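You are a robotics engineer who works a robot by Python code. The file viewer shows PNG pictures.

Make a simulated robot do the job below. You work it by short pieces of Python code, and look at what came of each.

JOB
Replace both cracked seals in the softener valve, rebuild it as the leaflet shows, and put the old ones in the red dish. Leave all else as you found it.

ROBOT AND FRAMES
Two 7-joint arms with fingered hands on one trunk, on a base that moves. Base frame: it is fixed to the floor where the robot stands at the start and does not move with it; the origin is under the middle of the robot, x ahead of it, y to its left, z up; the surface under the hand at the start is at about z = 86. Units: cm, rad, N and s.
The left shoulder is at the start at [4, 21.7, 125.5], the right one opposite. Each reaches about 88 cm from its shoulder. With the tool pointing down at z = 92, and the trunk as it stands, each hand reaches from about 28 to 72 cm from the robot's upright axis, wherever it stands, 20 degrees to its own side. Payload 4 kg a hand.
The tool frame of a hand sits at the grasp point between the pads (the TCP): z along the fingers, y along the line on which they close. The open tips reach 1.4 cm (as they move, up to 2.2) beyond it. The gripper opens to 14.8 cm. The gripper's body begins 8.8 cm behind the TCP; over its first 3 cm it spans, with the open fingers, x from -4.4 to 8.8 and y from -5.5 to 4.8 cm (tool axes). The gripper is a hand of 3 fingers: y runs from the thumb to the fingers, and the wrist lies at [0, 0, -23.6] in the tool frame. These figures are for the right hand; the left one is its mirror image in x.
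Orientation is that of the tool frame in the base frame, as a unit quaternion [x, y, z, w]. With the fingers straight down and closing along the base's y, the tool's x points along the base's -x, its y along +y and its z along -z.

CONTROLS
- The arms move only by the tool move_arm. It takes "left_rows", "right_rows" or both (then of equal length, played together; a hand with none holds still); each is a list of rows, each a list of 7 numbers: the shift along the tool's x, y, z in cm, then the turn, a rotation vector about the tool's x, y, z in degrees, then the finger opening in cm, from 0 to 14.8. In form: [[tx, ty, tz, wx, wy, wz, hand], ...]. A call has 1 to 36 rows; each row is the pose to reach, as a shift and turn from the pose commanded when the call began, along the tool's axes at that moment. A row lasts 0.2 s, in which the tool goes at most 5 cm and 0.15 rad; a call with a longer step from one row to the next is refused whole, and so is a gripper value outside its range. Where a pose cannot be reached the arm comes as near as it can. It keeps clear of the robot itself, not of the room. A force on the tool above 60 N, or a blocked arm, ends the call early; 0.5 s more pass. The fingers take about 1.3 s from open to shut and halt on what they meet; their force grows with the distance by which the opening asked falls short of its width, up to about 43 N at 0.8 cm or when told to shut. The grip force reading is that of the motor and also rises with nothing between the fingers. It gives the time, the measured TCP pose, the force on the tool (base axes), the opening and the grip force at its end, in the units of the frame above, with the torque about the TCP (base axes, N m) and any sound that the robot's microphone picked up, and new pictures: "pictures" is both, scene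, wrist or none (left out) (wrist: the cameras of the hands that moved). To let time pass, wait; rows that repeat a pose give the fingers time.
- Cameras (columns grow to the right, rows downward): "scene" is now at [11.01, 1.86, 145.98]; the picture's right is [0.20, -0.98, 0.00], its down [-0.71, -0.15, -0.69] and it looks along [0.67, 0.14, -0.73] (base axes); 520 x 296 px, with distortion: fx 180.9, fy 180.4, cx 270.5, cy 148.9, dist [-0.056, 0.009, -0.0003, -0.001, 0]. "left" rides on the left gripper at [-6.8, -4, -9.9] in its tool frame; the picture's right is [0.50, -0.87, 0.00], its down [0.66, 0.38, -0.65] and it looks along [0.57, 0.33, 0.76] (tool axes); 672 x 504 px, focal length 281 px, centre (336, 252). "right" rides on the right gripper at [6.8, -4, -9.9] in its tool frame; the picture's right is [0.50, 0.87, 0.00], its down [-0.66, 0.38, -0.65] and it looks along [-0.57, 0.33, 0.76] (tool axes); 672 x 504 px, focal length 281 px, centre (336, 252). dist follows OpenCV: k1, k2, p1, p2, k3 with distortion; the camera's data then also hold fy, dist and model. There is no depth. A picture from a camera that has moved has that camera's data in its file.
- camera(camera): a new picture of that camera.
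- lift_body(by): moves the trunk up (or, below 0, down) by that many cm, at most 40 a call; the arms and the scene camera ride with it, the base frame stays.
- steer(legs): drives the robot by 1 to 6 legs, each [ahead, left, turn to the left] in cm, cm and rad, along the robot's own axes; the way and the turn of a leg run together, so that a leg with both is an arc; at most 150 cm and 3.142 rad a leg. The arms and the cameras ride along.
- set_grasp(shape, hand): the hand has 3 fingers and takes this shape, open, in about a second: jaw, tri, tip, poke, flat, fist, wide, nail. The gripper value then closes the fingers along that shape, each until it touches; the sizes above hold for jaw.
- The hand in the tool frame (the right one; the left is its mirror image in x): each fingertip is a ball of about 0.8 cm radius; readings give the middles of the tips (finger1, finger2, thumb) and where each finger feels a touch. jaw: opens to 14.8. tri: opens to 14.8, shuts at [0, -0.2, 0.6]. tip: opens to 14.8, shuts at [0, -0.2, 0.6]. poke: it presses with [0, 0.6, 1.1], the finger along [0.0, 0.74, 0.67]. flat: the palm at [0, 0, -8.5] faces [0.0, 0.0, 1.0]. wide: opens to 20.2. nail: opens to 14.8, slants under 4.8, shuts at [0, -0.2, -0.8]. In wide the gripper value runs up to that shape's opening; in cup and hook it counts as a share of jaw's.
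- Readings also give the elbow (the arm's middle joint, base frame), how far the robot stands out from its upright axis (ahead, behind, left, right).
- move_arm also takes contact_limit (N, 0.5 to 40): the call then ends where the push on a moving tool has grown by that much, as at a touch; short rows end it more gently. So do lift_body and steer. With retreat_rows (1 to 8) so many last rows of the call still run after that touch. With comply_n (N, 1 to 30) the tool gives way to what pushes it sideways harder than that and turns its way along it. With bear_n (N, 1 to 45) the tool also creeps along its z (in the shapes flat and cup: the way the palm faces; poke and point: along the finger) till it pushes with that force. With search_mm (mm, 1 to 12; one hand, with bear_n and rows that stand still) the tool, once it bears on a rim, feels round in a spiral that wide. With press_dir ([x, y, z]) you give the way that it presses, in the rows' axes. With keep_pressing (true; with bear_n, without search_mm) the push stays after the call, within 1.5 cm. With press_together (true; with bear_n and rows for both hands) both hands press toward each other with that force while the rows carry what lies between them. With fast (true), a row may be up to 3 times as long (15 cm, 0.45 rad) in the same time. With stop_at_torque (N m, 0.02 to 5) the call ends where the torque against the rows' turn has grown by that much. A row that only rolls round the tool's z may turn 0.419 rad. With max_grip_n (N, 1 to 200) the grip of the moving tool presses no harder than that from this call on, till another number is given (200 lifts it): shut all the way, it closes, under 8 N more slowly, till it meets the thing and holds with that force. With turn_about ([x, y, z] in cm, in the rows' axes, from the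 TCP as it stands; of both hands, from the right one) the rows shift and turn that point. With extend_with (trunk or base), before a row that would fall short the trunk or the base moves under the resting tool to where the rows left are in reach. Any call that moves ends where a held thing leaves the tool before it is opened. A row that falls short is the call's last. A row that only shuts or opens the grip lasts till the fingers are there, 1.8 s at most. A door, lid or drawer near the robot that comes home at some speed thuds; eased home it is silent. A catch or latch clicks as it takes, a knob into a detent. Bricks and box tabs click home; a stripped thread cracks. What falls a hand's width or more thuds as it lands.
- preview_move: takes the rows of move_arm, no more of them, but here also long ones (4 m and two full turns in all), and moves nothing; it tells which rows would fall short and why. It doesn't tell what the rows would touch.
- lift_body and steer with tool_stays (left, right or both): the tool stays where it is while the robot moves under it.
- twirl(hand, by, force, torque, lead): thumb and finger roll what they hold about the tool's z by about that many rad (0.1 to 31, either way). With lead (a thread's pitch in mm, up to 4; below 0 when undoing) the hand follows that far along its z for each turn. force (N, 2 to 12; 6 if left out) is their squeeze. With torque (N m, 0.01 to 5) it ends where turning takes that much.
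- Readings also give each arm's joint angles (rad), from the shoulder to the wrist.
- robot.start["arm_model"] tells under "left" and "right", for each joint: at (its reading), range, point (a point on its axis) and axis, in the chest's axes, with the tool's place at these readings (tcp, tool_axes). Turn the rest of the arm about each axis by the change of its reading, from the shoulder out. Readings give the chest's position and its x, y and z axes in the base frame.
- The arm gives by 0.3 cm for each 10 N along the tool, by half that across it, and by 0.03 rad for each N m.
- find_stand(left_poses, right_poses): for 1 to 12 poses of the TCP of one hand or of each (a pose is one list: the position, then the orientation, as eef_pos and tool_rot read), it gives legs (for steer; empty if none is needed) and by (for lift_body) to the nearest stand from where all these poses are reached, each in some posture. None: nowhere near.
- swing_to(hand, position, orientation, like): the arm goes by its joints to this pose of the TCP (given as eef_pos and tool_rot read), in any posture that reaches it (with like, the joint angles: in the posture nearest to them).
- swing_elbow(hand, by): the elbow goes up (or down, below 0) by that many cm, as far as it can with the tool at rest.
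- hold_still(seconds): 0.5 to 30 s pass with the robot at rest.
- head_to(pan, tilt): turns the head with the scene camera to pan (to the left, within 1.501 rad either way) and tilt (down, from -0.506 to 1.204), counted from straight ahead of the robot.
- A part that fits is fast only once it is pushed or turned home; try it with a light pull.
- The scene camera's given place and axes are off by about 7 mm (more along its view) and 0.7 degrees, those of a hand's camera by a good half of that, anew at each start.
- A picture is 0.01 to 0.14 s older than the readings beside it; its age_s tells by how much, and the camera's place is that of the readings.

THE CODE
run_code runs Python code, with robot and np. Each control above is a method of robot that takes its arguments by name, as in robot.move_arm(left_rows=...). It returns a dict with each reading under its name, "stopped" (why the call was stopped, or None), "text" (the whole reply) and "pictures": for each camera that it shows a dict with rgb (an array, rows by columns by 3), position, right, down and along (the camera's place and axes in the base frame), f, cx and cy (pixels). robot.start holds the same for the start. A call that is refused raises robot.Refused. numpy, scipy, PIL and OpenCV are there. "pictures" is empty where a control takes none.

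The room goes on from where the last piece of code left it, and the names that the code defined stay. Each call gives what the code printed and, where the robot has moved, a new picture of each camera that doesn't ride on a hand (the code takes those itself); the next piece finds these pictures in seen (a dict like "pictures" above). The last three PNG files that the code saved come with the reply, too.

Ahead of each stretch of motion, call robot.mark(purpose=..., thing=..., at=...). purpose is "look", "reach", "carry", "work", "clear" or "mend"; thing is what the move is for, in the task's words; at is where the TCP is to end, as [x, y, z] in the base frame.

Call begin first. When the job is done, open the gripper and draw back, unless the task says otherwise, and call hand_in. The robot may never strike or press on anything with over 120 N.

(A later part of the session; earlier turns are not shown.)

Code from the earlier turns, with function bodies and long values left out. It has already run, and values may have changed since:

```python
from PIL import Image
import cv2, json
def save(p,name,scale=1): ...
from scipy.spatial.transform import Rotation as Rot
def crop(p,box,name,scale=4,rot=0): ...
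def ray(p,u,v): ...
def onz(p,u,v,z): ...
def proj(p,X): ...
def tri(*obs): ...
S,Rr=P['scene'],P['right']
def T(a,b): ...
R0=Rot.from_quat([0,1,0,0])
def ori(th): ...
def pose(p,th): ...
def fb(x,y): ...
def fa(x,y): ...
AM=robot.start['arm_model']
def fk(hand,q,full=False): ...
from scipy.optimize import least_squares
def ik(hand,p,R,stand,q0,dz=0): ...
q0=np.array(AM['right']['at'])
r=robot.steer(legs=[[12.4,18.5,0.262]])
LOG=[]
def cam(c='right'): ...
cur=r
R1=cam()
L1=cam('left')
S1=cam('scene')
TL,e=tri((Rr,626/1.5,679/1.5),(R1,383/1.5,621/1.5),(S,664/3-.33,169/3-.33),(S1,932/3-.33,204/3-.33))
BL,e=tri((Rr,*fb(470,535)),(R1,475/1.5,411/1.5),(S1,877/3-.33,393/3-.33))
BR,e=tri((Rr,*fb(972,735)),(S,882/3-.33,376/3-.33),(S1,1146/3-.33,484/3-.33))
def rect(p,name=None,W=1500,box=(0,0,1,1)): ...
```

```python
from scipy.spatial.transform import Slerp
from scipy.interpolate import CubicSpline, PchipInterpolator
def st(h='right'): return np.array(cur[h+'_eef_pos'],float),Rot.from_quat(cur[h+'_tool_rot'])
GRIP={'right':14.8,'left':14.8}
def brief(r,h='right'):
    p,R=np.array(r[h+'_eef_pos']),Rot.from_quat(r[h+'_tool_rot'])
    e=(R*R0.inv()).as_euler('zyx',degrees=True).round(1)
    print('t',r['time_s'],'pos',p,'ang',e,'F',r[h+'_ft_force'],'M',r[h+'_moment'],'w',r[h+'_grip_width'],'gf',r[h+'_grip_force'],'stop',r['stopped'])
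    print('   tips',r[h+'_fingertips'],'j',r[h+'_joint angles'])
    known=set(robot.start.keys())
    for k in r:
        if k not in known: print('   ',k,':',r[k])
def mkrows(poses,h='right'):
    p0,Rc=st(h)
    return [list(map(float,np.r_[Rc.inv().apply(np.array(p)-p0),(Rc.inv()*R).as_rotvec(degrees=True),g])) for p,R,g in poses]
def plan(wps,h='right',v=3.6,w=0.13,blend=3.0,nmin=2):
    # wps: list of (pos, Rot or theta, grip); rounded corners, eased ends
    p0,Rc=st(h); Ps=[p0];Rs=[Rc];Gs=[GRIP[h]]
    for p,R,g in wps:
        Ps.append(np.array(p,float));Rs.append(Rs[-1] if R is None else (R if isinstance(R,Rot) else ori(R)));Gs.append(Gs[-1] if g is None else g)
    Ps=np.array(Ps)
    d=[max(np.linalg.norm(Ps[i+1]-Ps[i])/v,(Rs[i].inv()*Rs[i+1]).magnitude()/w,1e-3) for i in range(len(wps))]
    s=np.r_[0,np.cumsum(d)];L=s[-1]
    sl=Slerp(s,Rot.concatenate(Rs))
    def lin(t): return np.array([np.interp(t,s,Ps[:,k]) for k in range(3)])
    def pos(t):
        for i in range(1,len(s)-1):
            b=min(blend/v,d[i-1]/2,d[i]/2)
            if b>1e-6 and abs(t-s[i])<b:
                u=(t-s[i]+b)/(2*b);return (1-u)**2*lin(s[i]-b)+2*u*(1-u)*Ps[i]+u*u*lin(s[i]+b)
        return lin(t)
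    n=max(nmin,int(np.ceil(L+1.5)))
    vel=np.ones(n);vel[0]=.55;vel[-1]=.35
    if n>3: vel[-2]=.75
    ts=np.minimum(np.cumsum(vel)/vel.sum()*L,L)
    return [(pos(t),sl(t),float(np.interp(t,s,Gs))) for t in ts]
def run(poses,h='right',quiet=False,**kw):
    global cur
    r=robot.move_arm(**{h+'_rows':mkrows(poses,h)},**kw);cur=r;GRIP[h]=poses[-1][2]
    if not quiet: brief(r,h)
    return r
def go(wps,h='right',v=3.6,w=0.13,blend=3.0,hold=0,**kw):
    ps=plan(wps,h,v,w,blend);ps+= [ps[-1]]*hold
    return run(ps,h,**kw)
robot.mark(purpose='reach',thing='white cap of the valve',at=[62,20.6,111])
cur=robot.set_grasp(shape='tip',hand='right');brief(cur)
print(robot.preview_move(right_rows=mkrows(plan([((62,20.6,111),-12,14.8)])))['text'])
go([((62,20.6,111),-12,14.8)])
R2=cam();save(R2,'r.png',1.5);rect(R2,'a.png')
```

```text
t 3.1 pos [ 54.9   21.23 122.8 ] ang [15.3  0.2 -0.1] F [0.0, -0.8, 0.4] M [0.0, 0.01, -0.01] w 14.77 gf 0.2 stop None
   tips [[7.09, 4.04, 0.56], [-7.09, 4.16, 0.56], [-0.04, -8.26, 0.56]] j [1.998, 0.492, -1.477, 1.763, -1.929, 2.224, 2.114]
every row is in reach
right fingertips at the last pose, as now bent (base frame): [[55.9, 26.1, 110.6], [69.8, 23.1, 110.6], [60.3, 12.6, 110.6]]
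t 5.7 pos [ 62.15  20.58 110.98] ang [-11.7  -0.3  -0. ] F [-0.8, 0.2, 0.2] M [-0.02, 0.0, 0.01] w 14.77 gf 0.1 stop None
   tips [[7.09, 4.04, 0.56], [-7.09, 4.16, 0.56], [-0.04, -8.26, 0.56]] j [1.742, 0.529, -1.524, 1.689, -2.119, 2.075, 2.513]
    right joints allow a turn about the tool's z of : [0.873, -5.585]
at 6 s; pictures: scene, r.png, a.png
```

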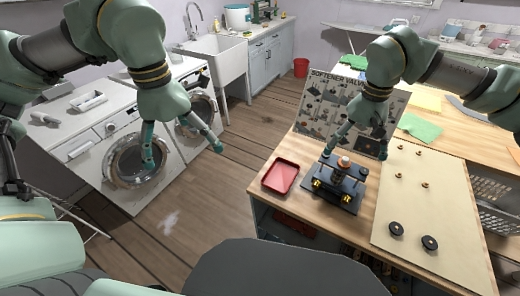

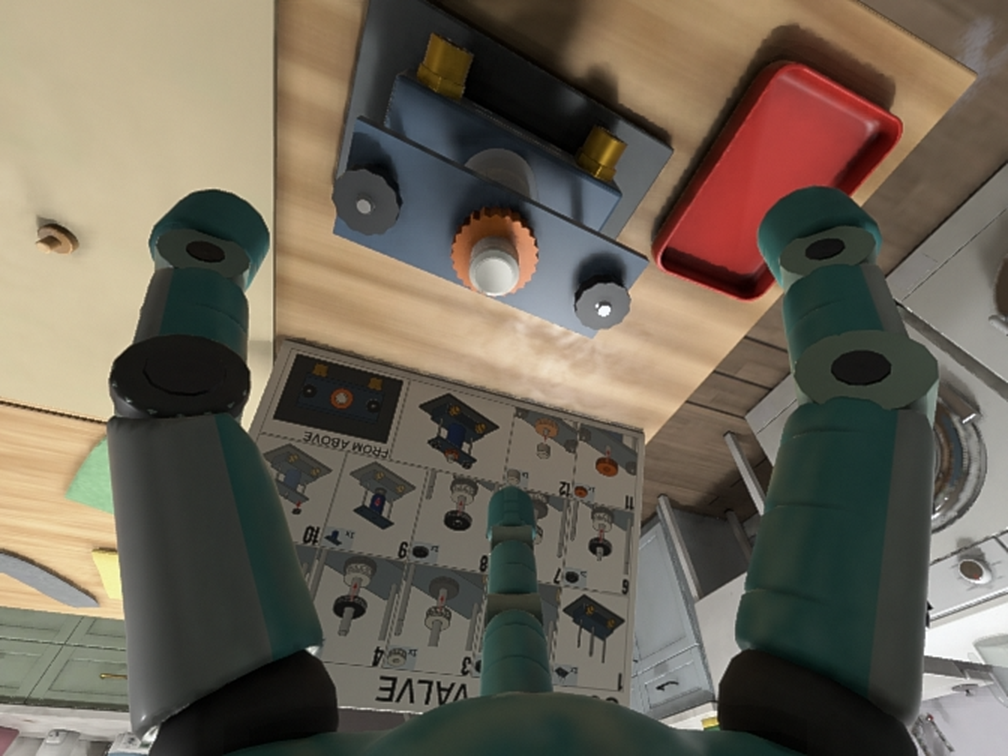

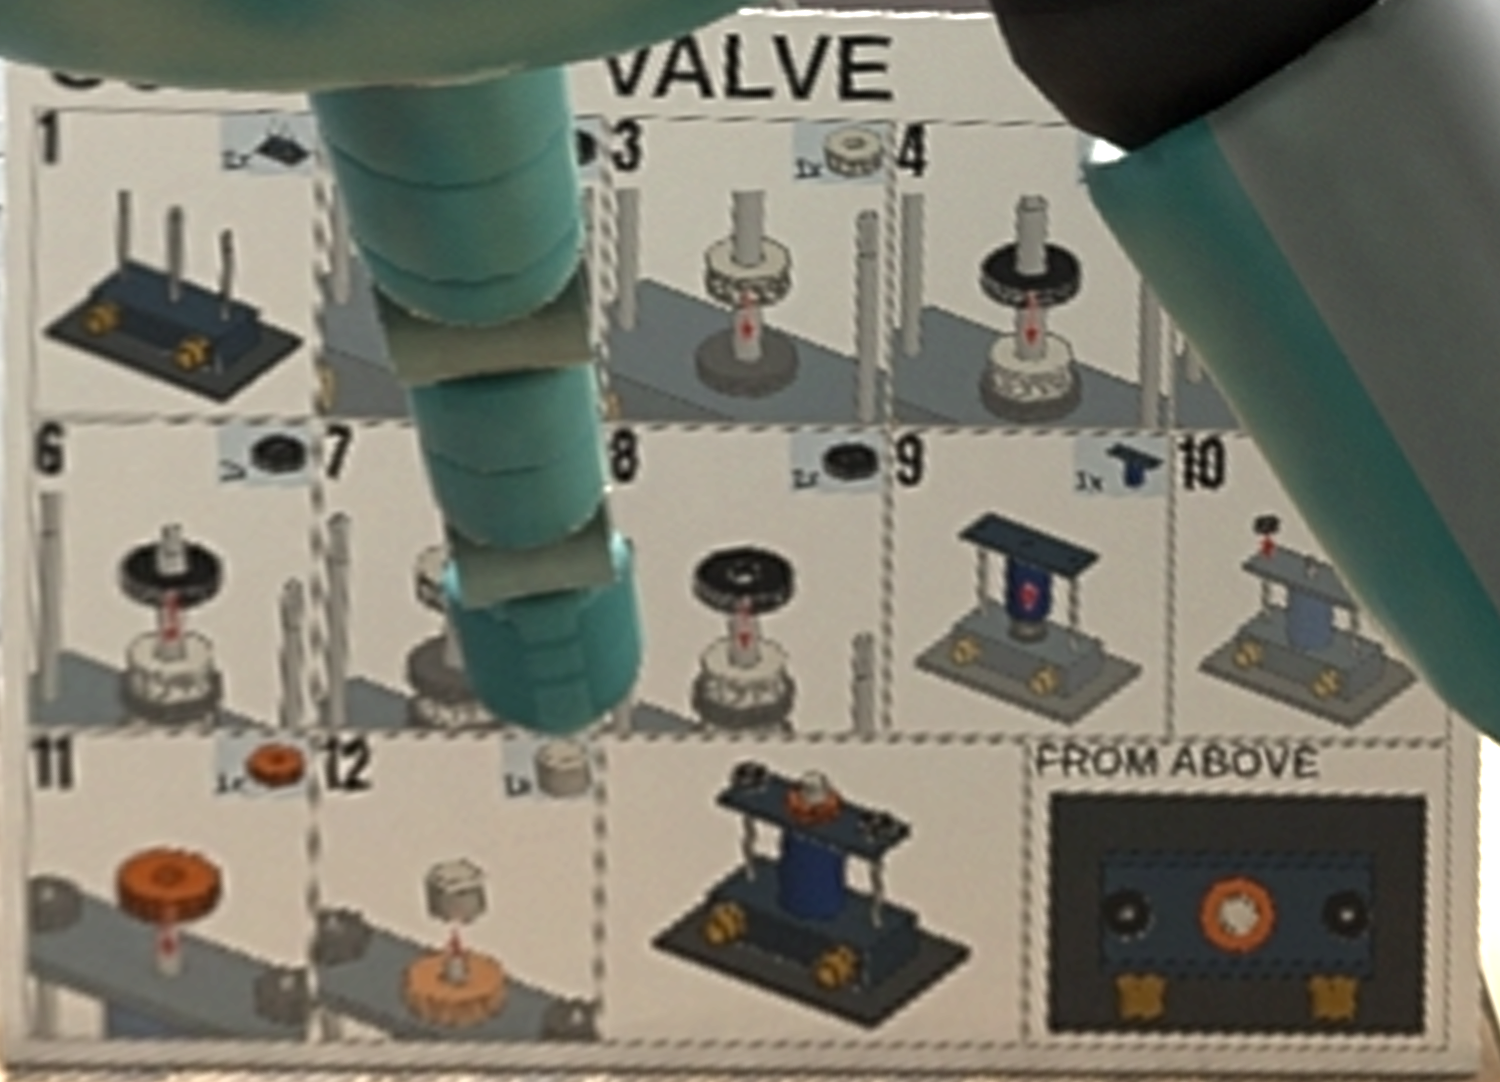

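```python
from PIL import ImageDraw
def zoom(p,box,name=None,scale=6,gain=1.0,gamma=1.0,over=None,step=10):
    x0,y0,x1,y1=[int(b) for b in box]
    im=Image.fromarray(p['rgb']).crop((x0,y0,x1,y1));im=im.resize((int(im.width*scale),int(im.height*scale)),Image.BICUBIC)
    a=np.clip(255*(np.array(im)/255.*gain)**gamma,0,255).astype(np.uint8);im=Image.fromarray(a);d=ImageDraw.Draw(im)
    for x in range((x0//step+1)*step,x1,step):
        X=(x-x0+.5)*scale;d.line([X,0,X,8],fill='yellow');d.text((X-8,9),str(x),fill='yellow')
    for y in range((y0//step+1)*step,y1,step):
        Y=(y-y0+.5)*scale;d.line([0,Y,8,Y],fill='yellow');d.text((9,Y-5),str(y),fill='yellow')
    for k,uv in enumerate(over or []):
        col=['lime','red','cyan','magenta','yellow','orange'][k%6]
        for u,v in np.atleast_2d(uv):
            X,Y=(u-x0+.5)*scale,(v-y0+.5)*scale;d.ellipse([X-1.2,Y-1.2,X+1.2,Y+1.2],fill=col)
    if name: im.save(name)
    return im
zoom(R2,(210,0,460,240),'a.png',5,gamma=.8)
zoom(R1,(200,0,380,220),'b.png',5,gamma=.8)
zoom(Rr,(350,195,490,335),'c.png',8,gamma=.8)
```

```text
at 6 s; pictures: a.png, b.png, c.png
```

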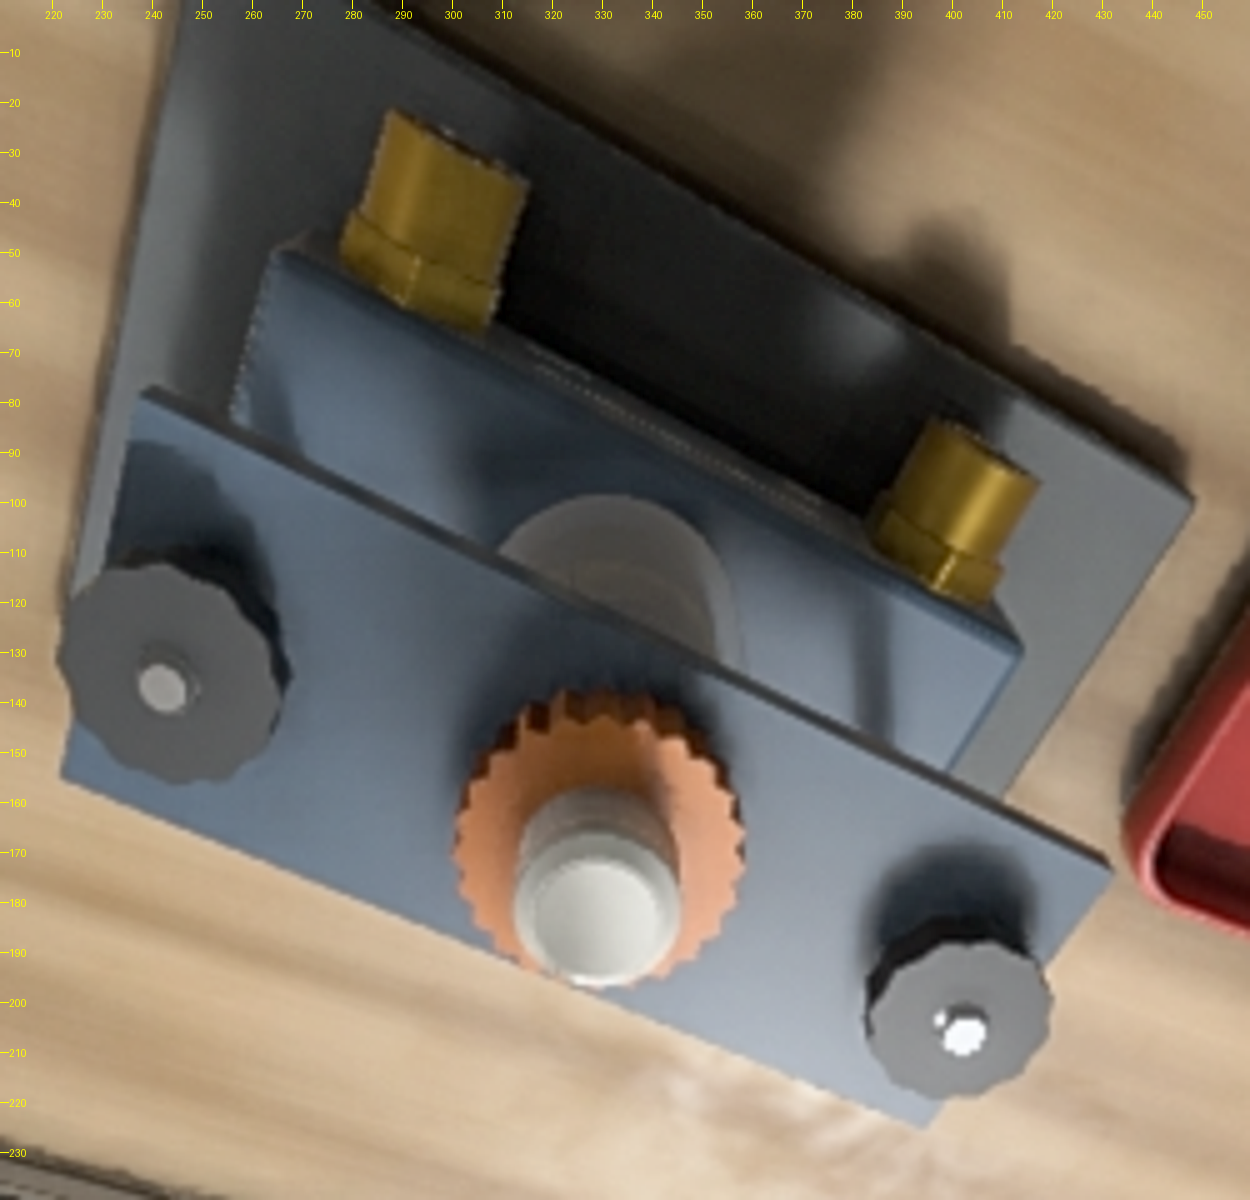

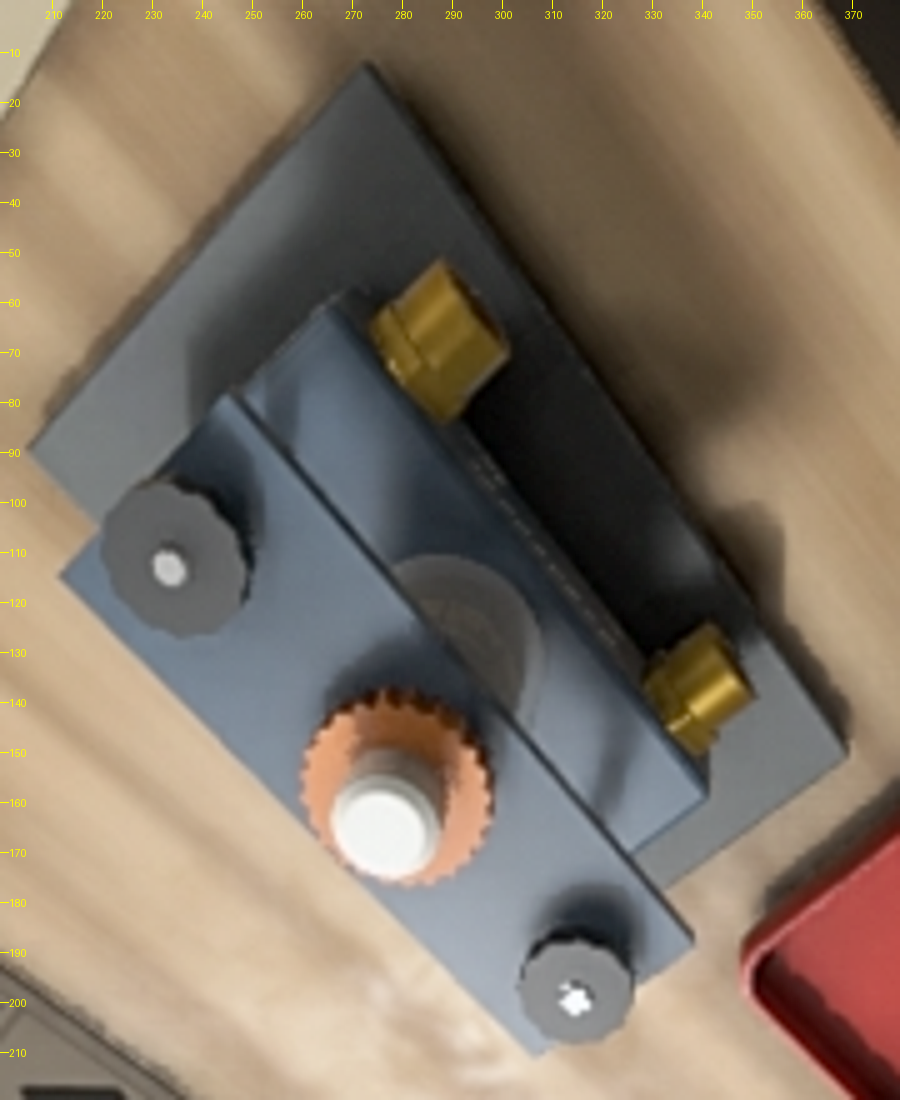

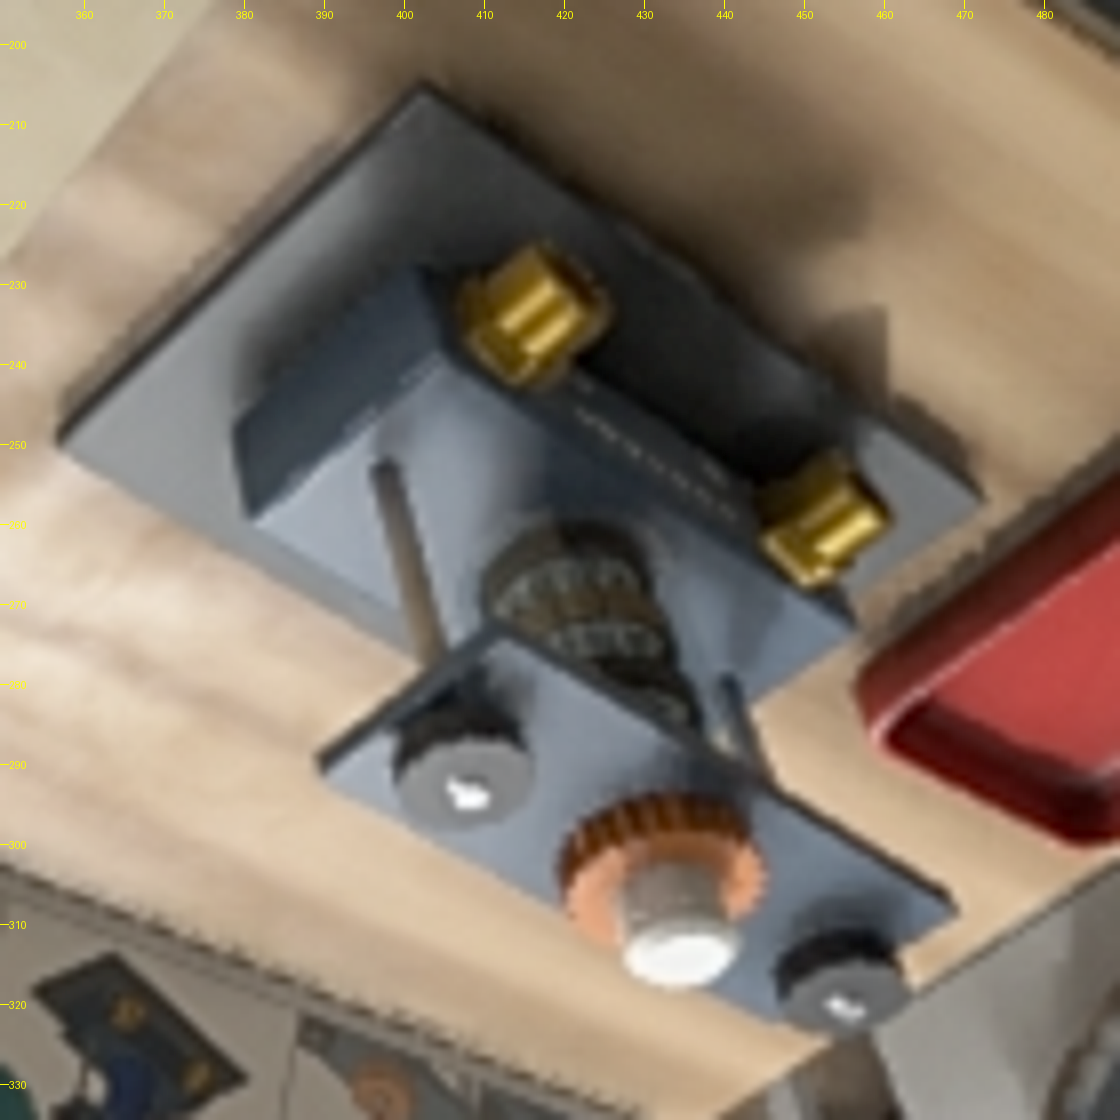

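```python
Rr['tcp']=np.array(robot.start['right_eef_pos']);Rr['rot']=np.array(robot.start['right_tool_rot'])
def camR(p): return np.stack([p['right'],p['down'],p['along']],1)
for p in (Rr,R1,R2):
    Rt=Rot.from_quat(p['rot']);print(Rt.inv().apply(p['position']-p['tcp']).round(3),(Rt.as_matrix().T@camR(p)).round(4).tolist())
Rt=Rot.from_quat(R2['rot']);CT0=np.mean([Rot.from_quat(p['rot']).inv().apply(p['position']-p['tcp']) for p in (Rr,R1,R2)],0)
CR0=Rot.concatenate([Rot.from_matrix(Rot.from_quat(p['rot']).as_matrix().T@camR(p)) for p in (Rr,R1,R2)]).mean()
CAL=np.zeros(7)
def cal(p,c=None):
    c=CAL if c is None else c
    q=dict(p);M=Rot.from_matrix(camR(p));Rt=M*CR0.inv()
    q['position']=p['position']+Rt.apply(c[:3]);M=(M*Rot.from_rotvec(c[3:6])).as_matrix()
    q['right'],q['down'],q['along']=M.T;q['f']=p['f']*(1+c[6]);return q
OBS=[]
def add(p,box,scale,**pts):
    for k,(X,Y) in pts.items(): OBS.append((k,p,box[0]+X/scale-.5,box[1]+Y/scale-.5))
add(R2,(210,0),5,sR=(162,688),sL=(964,1035),cap=(597,920),pFR=(142,398),pBR=(60,776),pFL=(1112,872),pBL=(926,1129),bFL=(1193,503),kFL=(1022,650))
add(R1,(200,0),5,sR=(169,568),sL=(575,999),cap=(382,833),pFR=(228,396),pBR=(59,576),pFL=(693,942),pBL=(537,1057),bFL=(847,755),bFR=(366,64),bBR=(28,451),kFL=(708,797))
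add(Rr,(350,195),8,sR=(469,796),sL=(846,1008),cap=(679,960),pFR=(497,638),pBR=(320,773),pFL=(957,911),bFL=(983,499),bFR=(424,92),bBR=(59,445),kFL=(853,630))
add(R2,(0,0),1.5,tab=(976,73),lBL=(643,429),lBR=(282,339))
add(R1,(0,0),1.5,tab=(713,267),lBL=(475,411),lTL=(383,621))
add(Rr,(0,0),1.5,lBR=(459,431),lTL=(626,679))
LM={}
EXTRA=[]
def BA(show=True):
    global CAL,LM
    names=sorted({o[0] for o in OBS if sum(x[0]==o[0] for x in OBS)>1})
    X0=[tri(*[(cal(p),u,v) for k,p,u,v in OBS if k==n])[0] for n in names]
    pics=[];[pics.append(o[1]) for o in OBS if not any(o[1] is x for x in pics)]
    def f(x):
        c=x[:7];X=x[7:].reshape(-1,3);res=[];C={id(p):cal(p,c) for p in pics}
        for k,p,u,v in OBS:
            if k in names: res+=list((proj(C[id(p)],X[names.index(k)])-[u,v])/.6)
        for e in EXTRA: res+=list(e(c,dict(zip(names,X))))
        return np.r_[res,c[:3]/.3,c[3:6]/.006,c[6]/.002]
    s=least_squares(f,np.r_[CAL,np.ravel(X0)],loss='soft_l1');CAL=s.x[:7];LM=dict(zip(names,s.x[7:].reshape(-1,3)))
    cov=np.linalg.inv(s.jac.T@s.jac);print('cal',CAL.round(4),'sd',np.sqrt(np.diag(cov))[:7].round(4),'rms px',np.sqrt(np.mean(s.fun[:-7]**2))*.6)
    if show:
        for n in names: print(n,LM[n].round(2),[ (proj(cal(p),LM[n])-[u,v]).round(1).tolist() for k,p,u,v in OBS if k==n])
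BA()
def tipsw(p): return Rot.from_quat(p['rot']).apply(p['tips'])+p['tcp']
def ballring(p,c,r,n=40):
    d=c-p['position'];d/=np.linalg.norm(d);a=np.cross(d,[0,0,1]);a/=np.linalg.norm(a);b=np.cross(d,a);t=np.linspace(0,2*np.pi,n,endpoint=False)
    return proj(p,c+r*(np.outer(np.cos(t),a)+np.outer(np.sin(t),b)))
zoom(R2,(60,100,640,400),'a.png',2.5,over=[np.vstack([ballring(q,c,.8) for c in tipsw(R2)]) for q in (cal(R2),R2)],step=20)
```

```text
[ 6.79  -3.86  -9.996] [[0.4999, -0.6539, -0.5679], [0.8661, 0.3779, 0.3272], [0.0007, -0.6554, 0.7553]]
[ 6.761 -3.971 -9.826] [[0.4993, -0.6548, -0.5673], [0.8664, 0.3776, 0.3267], [0.0004, -0.6548, 0.7559]]
[  6.76   -3.848 -10.143] [[0.4984, -0.6568, -0.5658], [0.8669, 0.3779, 0.325], [0.0005, -0.6525, 0.7578]]
cal [ 0.2909 -0.4248 -0.0018 -0.0063  0.0016  0.0025 -0.0005] sd [0.1612 0.2066 0.3    0.0038 0.0032 0.0035 0.0021] rms px 0.3307110703122741
bBR [68.89  8.67 87.22] [[0.2, -0.1], [-0.2, 0.2]]
bFL [57.94 31.91 87.12] [[0.0, 0.0], [0.2, -0.1], [-0.3, 0.2]]
bFR [55.28 10.32 87.01] [[-0.1, 0.0], [0.1, -0.1]]
cap [ 63.42  20.28 103.16] [[-0.2, 0.1], [0.1, 0.1], [0.3, -0.3]]
kFL [60.99 28.42 91.21] [[-0.1, 0.4], [0.2, -0.4], [0.2, -0.1]]
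lBL [84.14 44.43 88.38] [[-0.2, 0.1], [0.3, -0.0]]
lBR [85.06  4.34 86.77] [[-0.1, 0.4], [0.3, -0.9]]
lTL [101.1   45.92 112.68] [[0.0, -0.0], [-0.0, 0.0]]
pBL [ 66.61  27.34 100.89] [[0.2, -0.1], [-0.3, 0.1]]
pBR [ 65.15  12.24 100.15] [[0.4, -0.3], [-0.4, -0.0], [-0.2, 0.6]]
pFL [ 61.54  28.22 100.19] [[-0.2, -0.3], [0.2, 0.6], [-0.2, 0.2]]
pFR [ 59.74  12.92 100.02] [[0.1, 0.0], [-0.4, 0.1], [0.4, -0.2]]
sL [ 64.16  26.62 101.83] [[-0.2, -0.3], [0.1, 0.6], [0.0, 0.1]]
sR [ 62.59  13.93 101.9 ] [[0.2, -0.2], [-0.3, 0.1], [-0.1, 0.3]]
tab [47.69 48.61 86.71] [[0.1, 0.4], [0.0, -1.8]]
at 6 s; pictures: a.png
```

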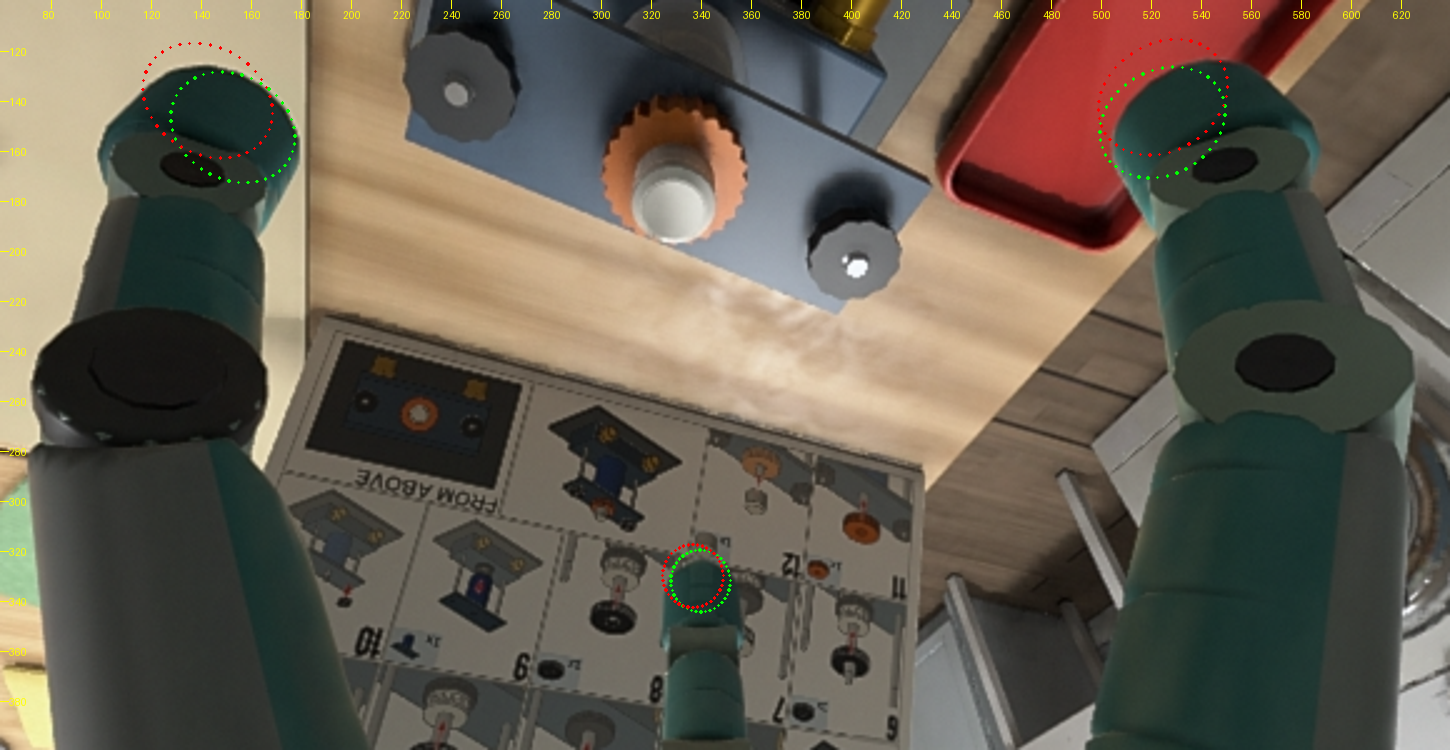

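```python
for i in range(3):
    r=robot.camera(camera='right');p=r['pictures']['right'];print({k:v for k,v in r.items() if k not in('pictures',)});print(p['position'],p['right'],p['along'])
print(R2['position'],R2['right'],R2['along'])
print(cur['text'])
for p in (Rr,R1,R2):
    M=Rot.from_matrix(camR(p))*CR0.inv();print((p['position']-M.apply(CT0)).round(2),p['tcp'],(M*R0.inv()).as_euler('zyx',degrees=True).round(2),(Rot.from_quat(p['rot'])*R0.inv()).as_euler('zyx',degrees=True).round(2))
```

```text
{'stopped': None, 'text': 'taken', 'taken': ''}
[ 54.69  18.19 121.08] [-0.3121  0.95   -0.0029] [ 0.6245  0.203  -0.7542]
{'stopped': None, 'text': 'taken', 'taken': ''}
[ 54.69  18.19 121.08] [-0.3121  0.95   -0.0029] [ 0.6245  0.203  -0.7542]
{'stopped': None, 'text': 'taken', 'taken': ''}
[ 54.69  18.19 121.08] [-0.3121  0.95   -0.0029] [ 0.6245  0.203  -0.7542]
[ 54.69  18.19 121.08] [-0.3121  0.95   -0.0029] [ 0.6245  0.203  -0.7542]
time_s: 5.7
left_eef_pos: [37.17, 55.99, 117.59]
left_tool_rot: [-0.134, 0.991, -0.001, -0.001]
left_ft_force: [-0.4, 0.5, -0.5]
left_moment: [0.02, -0.03, 0.01]
left_grip_width: 14.78
left_grip_force: 0.0
left_shape: jaw
left_fingertips: [[-7.06, 4.16, 0.65], [7.09, 4.04, 0.58], [0.07, -8.2, 0.61]]
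left_joint angles: [1.955, 1.037, -1.461, 2.189, -1.97, 2.271, -1.178]
left_elbow: [18.8, 76.01, 133.46]
right_eef_pos: [62.15, 20.58, 110.98]
right_tool_rot: [0.102, 0.995, 0.0, 0.003]
right_ft_force: [-0.8, 0.2, 0.2]
right_moment: [-0.02, 0.0, 0.01]
right_grip_width: 14.77
right_grip_force: 0.1
right_shape: tip
right_fingertips: [[7.09, 4.04, 0.56], [-7.09, 4.16, 0.56], [-0.04, -8.26, 0.56]]
right_joint angles: [1.742, 0.529, -1.524, 1.689, -2.119, 2.075, 2.513]
right_elbow: [54.97, -6.62, 131.23]
right joints allow a turn about the tool's z of: [0.873, -5.585]
trunk travel left (down, up): [-42.5, 8.1]
robot x, y, heading: [9.72, 20.07, 0.266]
stands out: [59.7, 27.6, 58.3, 43.9]
chest position: [10.17, 20.08, 125.51]
chest axes: [[0.9643, 0.2646, -0.0043], [-0.2646, 0.9644, -0.0007], [0.0039, 0.0018, 1.0]]
head pan, tilt: [0.204, 0.81]
[ 43.96 -10.73 122.92] [ 43.97 -10.77 122.9 ] [0.04 0.03 0.04] [ 0.    0.11 -0.  ]
[ 55.13  21.55 122.76] [ 55.1   21.62 122.92] [15.41  0.18 -0.23] [15.4   0.2  -0.26]
[ 62.15  20.61 111.12] [ 62.15  20.58 110.98] [-11.76  -0.22  -0.07] [-11.71  -0.34  -0.04]
at 6 s; pictures: none, as the robot has not moved
```

```python
def est(p):
    M=Rot.from_matrix(camR(p))*CR0.inv();return p['position']-M.apply(CT0),M
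CMD={'right':((est(R2)[0]+R2['tcp'])/2,ori(-11.75))}
def st(h='right'):
    return CMD[h] if h in CMD else (np.array(cur[h+'_eef_pos'],float),Rot.from_quat(cur[h+'_tool_rot']))
def meas(h='right'): return np.array(cur[h+'_eef_pos'],float),Rot.from_quat(cur[h+'_tool_rot'])
def run(poses,h='right',quiet=False,**kw):
    global cur
    r=robot.move_arm(**{h+'_rows':mkrows(poses,h)},**kw);cur=r;GRIP[h]=poses[-1][2]
    if r['stopped'] or 'bear_n' in kw or 'comply_n' in kw:
        CMD[h]=(np.array(r[h+'_eef_pos'],float),poses[-1][1])
    else: CMD[h]=(np.array(poses[-1][0],float),poses[-1][1])
    if not quiet: brief(r,h);print('   meas-target',(np.array(r[h+'_eef_pos'])-poses[-1][0]).round(2))
    return r
robot.mark(purpose='reach',thing='white cap of the valve',at=[63.4,20.28,106])
go([((63.4,20.28,106),24,4.6)],hold=1)
R3=cam();save(R3,'r.png',1.5)
def circ(c,r,n=48):
    t=np.linspace(0,2*np.pi,n,endpoint=False);return np.array(c)+r*np.stack([np.cos(t),np.sin(t),0*t],1)
print(est(R3)[0])
zoom(R3,(180,20,520,330),'a.png',4,over=[proj(cal(R3),np.array(list(LM.values())))])
```

```text
t 7.9 pos [ 63.24  20.22 106.06] ang [23.9 -0.  -0.2] F [0.1, -0.3, 0.4] M [0.03, 0.01, -0.03] w 4.53 gf 0.0 stop None
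   tips [[2.16, 1.24, 0.37], [-2.12, 1.16, 0.35], [-0.06, -3.0, 0.45]] j [1.698, 0.536, -1.621, 1.672, -2.084, 1.92, 1.936]
    right joints allow a turn about the tool's z of : [1.571, -4.887]
   meas-target [-0.16 -0.06  0.06]
[ 63.24303632  20.17667268 106.05538483]
at 8 s; pictures: scene, r.png, a.png
```

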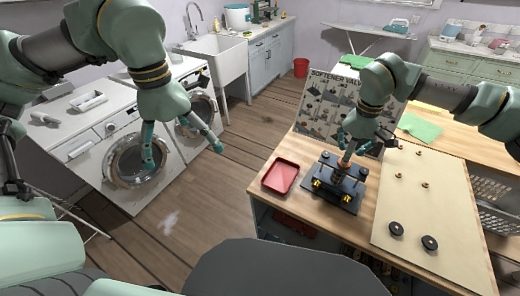

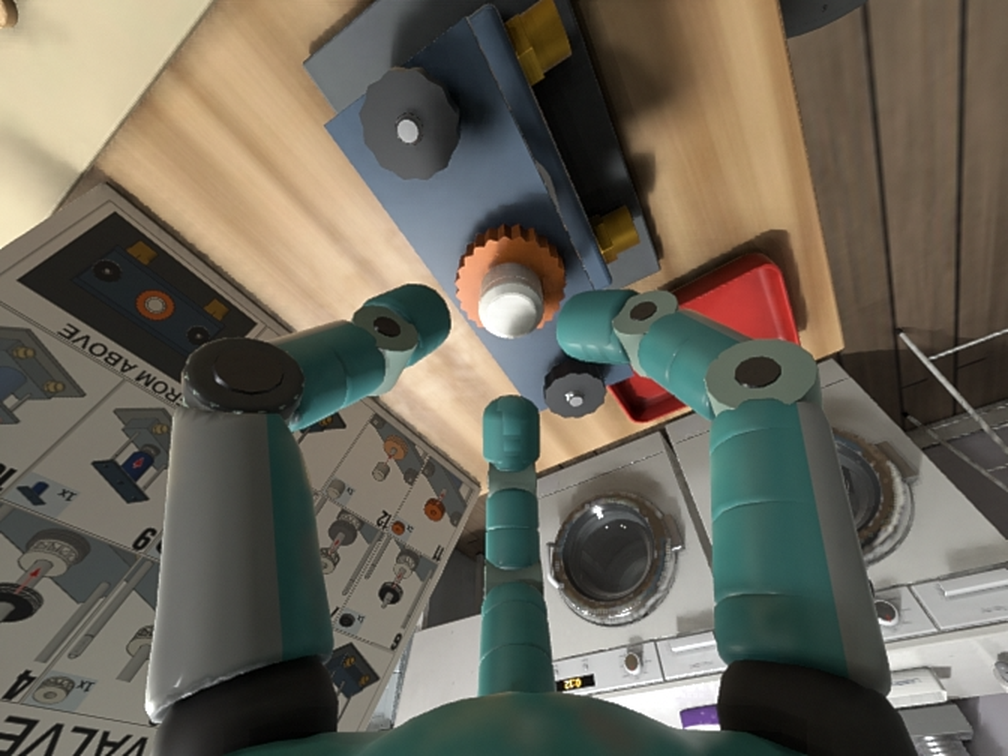

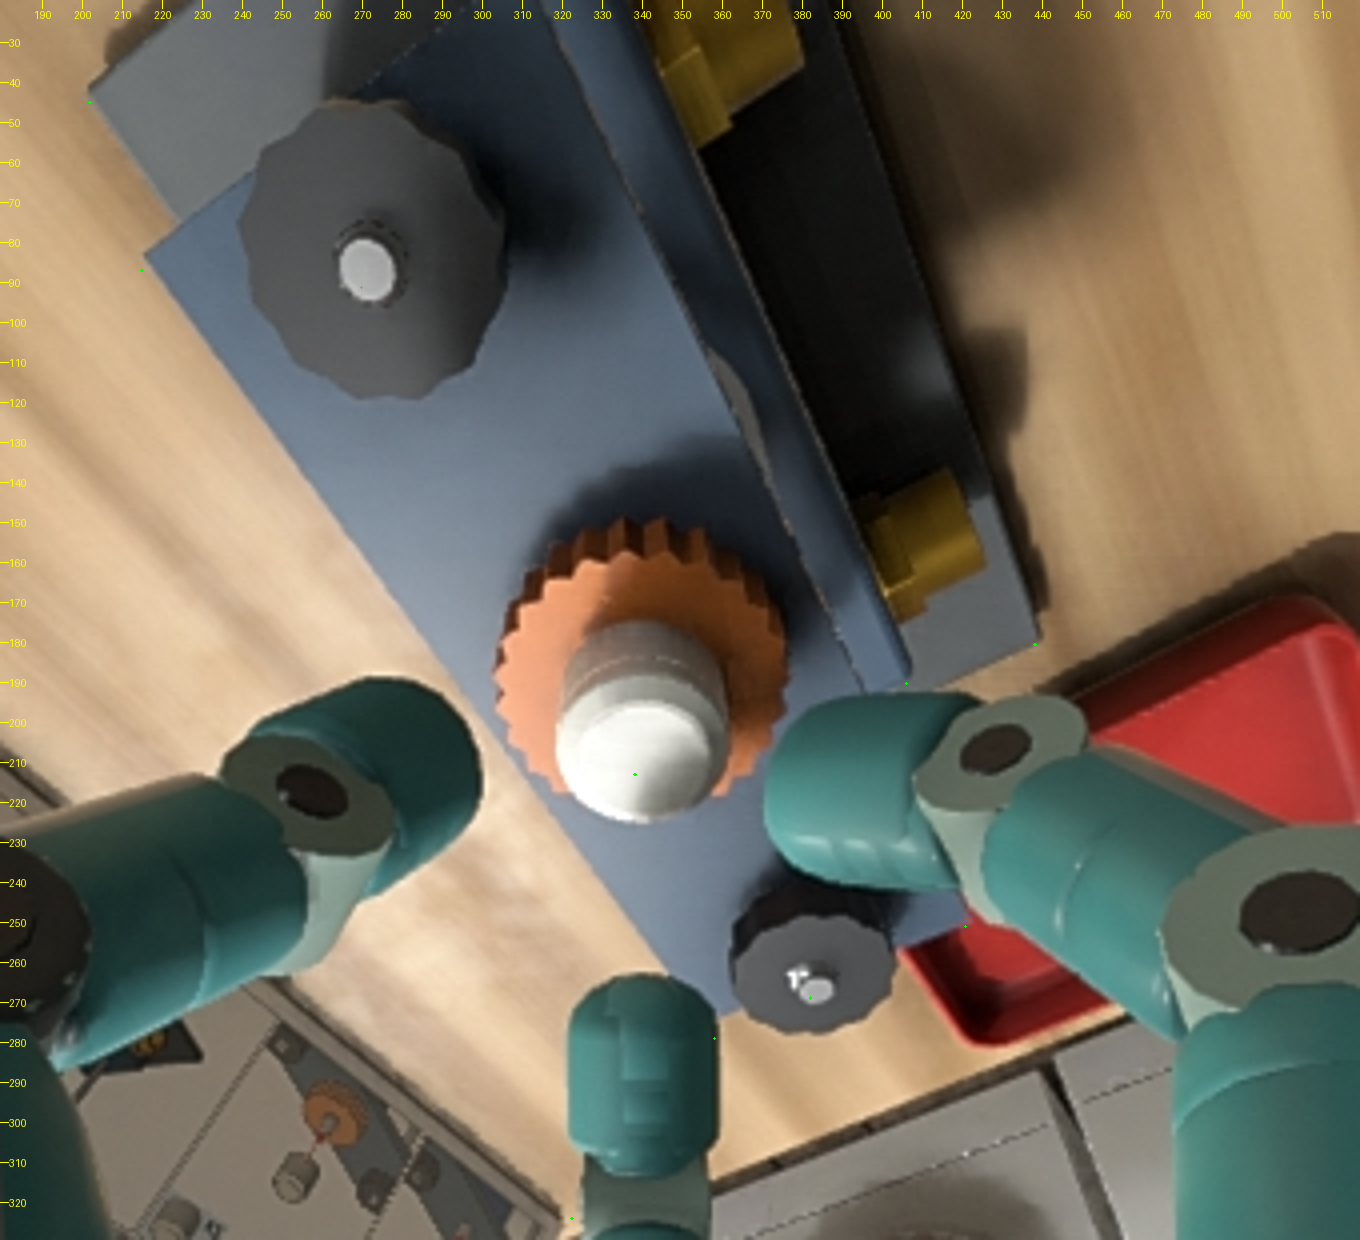

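```python
add(R3,(180,20),4,sR=(367,270),sL=(817,989),cap=(642,757),pBR=(144,254),bBR=(88,95),bFL=(1041,640),kFL=(912,678))
add(R3,(0,0),1.5,tab=(844,350),lBR=(107,183))
OBS[:]=[o for o in OBS if o[0] not in('lBL',)]
def cal(p,c=None,dp=None):
    c=CAL if c is None else c
    dp=p.get('dp',np.zeros(6)) if dp is None else dp
    q=dict(p);M=Rot.from_matrix(camR(p));Rt=M*CR0.inv();tc=p['position']-Rt.apply(CT0)
    Rt=Rot.from_rotvec(dp[3:])*Rt;tc=tc+dp[:3]
    q['position']=tc+Rt.apply(CT0+c[:3]);M=(Rt*CR0*Rot.from_rotvec(c[3:6])).as_matrix()
    q['right'],q['down'],q['along']=M.T;q['f']=p['f']*(1+c[6]);q['T']=(tc,Rt);return q
from scipy.sparse import lil_matrix
def BA(show=True):
    global CAL,LM
    names=sorted({o[0] for o in OBS if sum(x[0]==o[0] for x in OBS)>1})
    X0=[tri(*[(cal(p),u,v) for k,p,u,v in OBS if k==n])[0] for n in names]
    pics=[];[pics.append(o[1]) for o in OBS if not any(o[1] is x for x in pics)]
    n=len(pics)
    def f(x):
        c=x[:7];D=x[7:7+6*n].reshape(-1,6);X=x[7+6*n:].reshape(-1,3);res=[];C={id(p):cal(p,c,d) for p,d in zip(pics,D)}
        for k,p,u,v in OBS:
            if k in names: res+=list((proj(C[id(p)],X[names.index(k)])-[u,v])/.5)
        m=len(res)
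        for e in EXTRA: res+=list(e(c,dict(zip(names,X))))
        f.m=m
        return np.r_[res,c[:3]/.3,c[3:6]/.006,c[6]/.002,(D/[.05,.05,.05,.0015,.0015,.0015]).ravel()]
    s=least_squares(f,np.r_[CAL,np.zeros(6*n),np.ravel(X0)],loss='soft_l1',f_scale=2,x_scale='jac');CAL=s.x[:7];LM=dict(zip(names,s.x[7+6*n:].reshape(-1,3)))
    for p,d in zip(pics,s.x[7:7+6*n].reshape(-1,6)): p['dp']=d
    cov=np.linalg.inv(s.jac.T@s.jac);print('cal',CAL.round(4),'sd',np.sqrt(np.diag(cov))[:7].round(4),'rms px',np.sqrt(np.mean(s.fun[:f.m]**2))*.5)
    print('dp',[p['dp'][:3].round(2).tolist() for p in pics])
    if show:
        for nm in names: print(nm,LM[nm].round(2),[ (proj(cal(p),LM[nm])-[u,v]).round(1).tolist() for k,p,u,v in OBS if k==nm])
BA()
zoom(R3,(200,140,480,340),'a.png',5,over=[np.vstack([ballring(cal(R3),cal(R3)['T'][0]+cal(R3)['T'][1].apply(c),.8) for c in R3['tips']]),proj(cal(R3),circ(LM['cap']-[0,0,.3],1.1)),proj(cal(R3),circ(LM['cap']-[0,0,1.8],2.1))])
rect(cal(R3),'b.png',box=(.4,0,1,1),W=900)
```

```text
cal [ 0.0229 -0.5266 -0.004   0.0006  0.0042  0.0076 -0.0013] sd [0.1238 0.1322 0.3    0.0024 0.0024 0.0032 0.002 ] rms px 0.39908423090824274
dp [[-0.02, -0.0, -0.12], [0.01, -0.02, 0.05], [0.01, 0.01, 0.01], [0.01, 0.01, 0.03]]
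bBR [68.84  8.48 87.13] [[-0.3, 0.0], [-0.7, 0.5], [0.5, -0.1]]
bFL [57.86 31.77 87.18] [[-0.0, -0.5], [0.2, 0.1], [-0.3, 0.3], [-0.2, 0.2]]
bFR [55.15 10.19 87.05] [[-0.0, 0.0], [0.0, -0.0]]
cap [ 63.43  20.14 103.06] [[-0.2, -0.2], [0.2, -0.3], [0.4, -0.4], [-0.3, 0.4]]
kFL [60.94 28.29 91.2 ] [[-0.1, 0.1], [0.2, -0.3], [0.3, 0.0], [-0.2, 0.1]]
lBR [85.07  4.39 86.18] [[1.6, 0.4], [0.8, -1.2], [-0.6, -0.3]]
lTL [101.4   45.83 112.23] [[-0.0, 0.0], [0.0, -0.1]]
pBL [ 66.76  27.29 100.58] [[0.2, -0.1], [-0.4, 0.1]]
pBR [65.22 12.09 99.92] [[-0.1, -0.0], [-0.3, -0.2], [-0.6, 0.4], [0.3, 0.1]]
pFL [ 61.58  28.09 100.11] [[-0.1, -0.4], [0.1, 0.6], [-0.2, 0.2]]
pFR [59.77 12.82 99.89] [[-0.1, 0.0], [-0.1, 0.2], [0.3, -0.4]]
sL [ 64.17  26.45 101.79] [[-0.1, -0.4], [0.0, 0.4], [0.2, 0.2], [-0.1, 0.0]]
sR [ 62.62  13.82 101.76] [[0.1, -0.1], [-0.0, 0.0], [-0.1, 0.2], [-0.0, -0.0]]
tab [47.69 49.11 86.29] [[-0.0, 1.6], [0.4, -0.4], [0.6, -0.9]]
at 8 s; pictures: a.png, b.png
```

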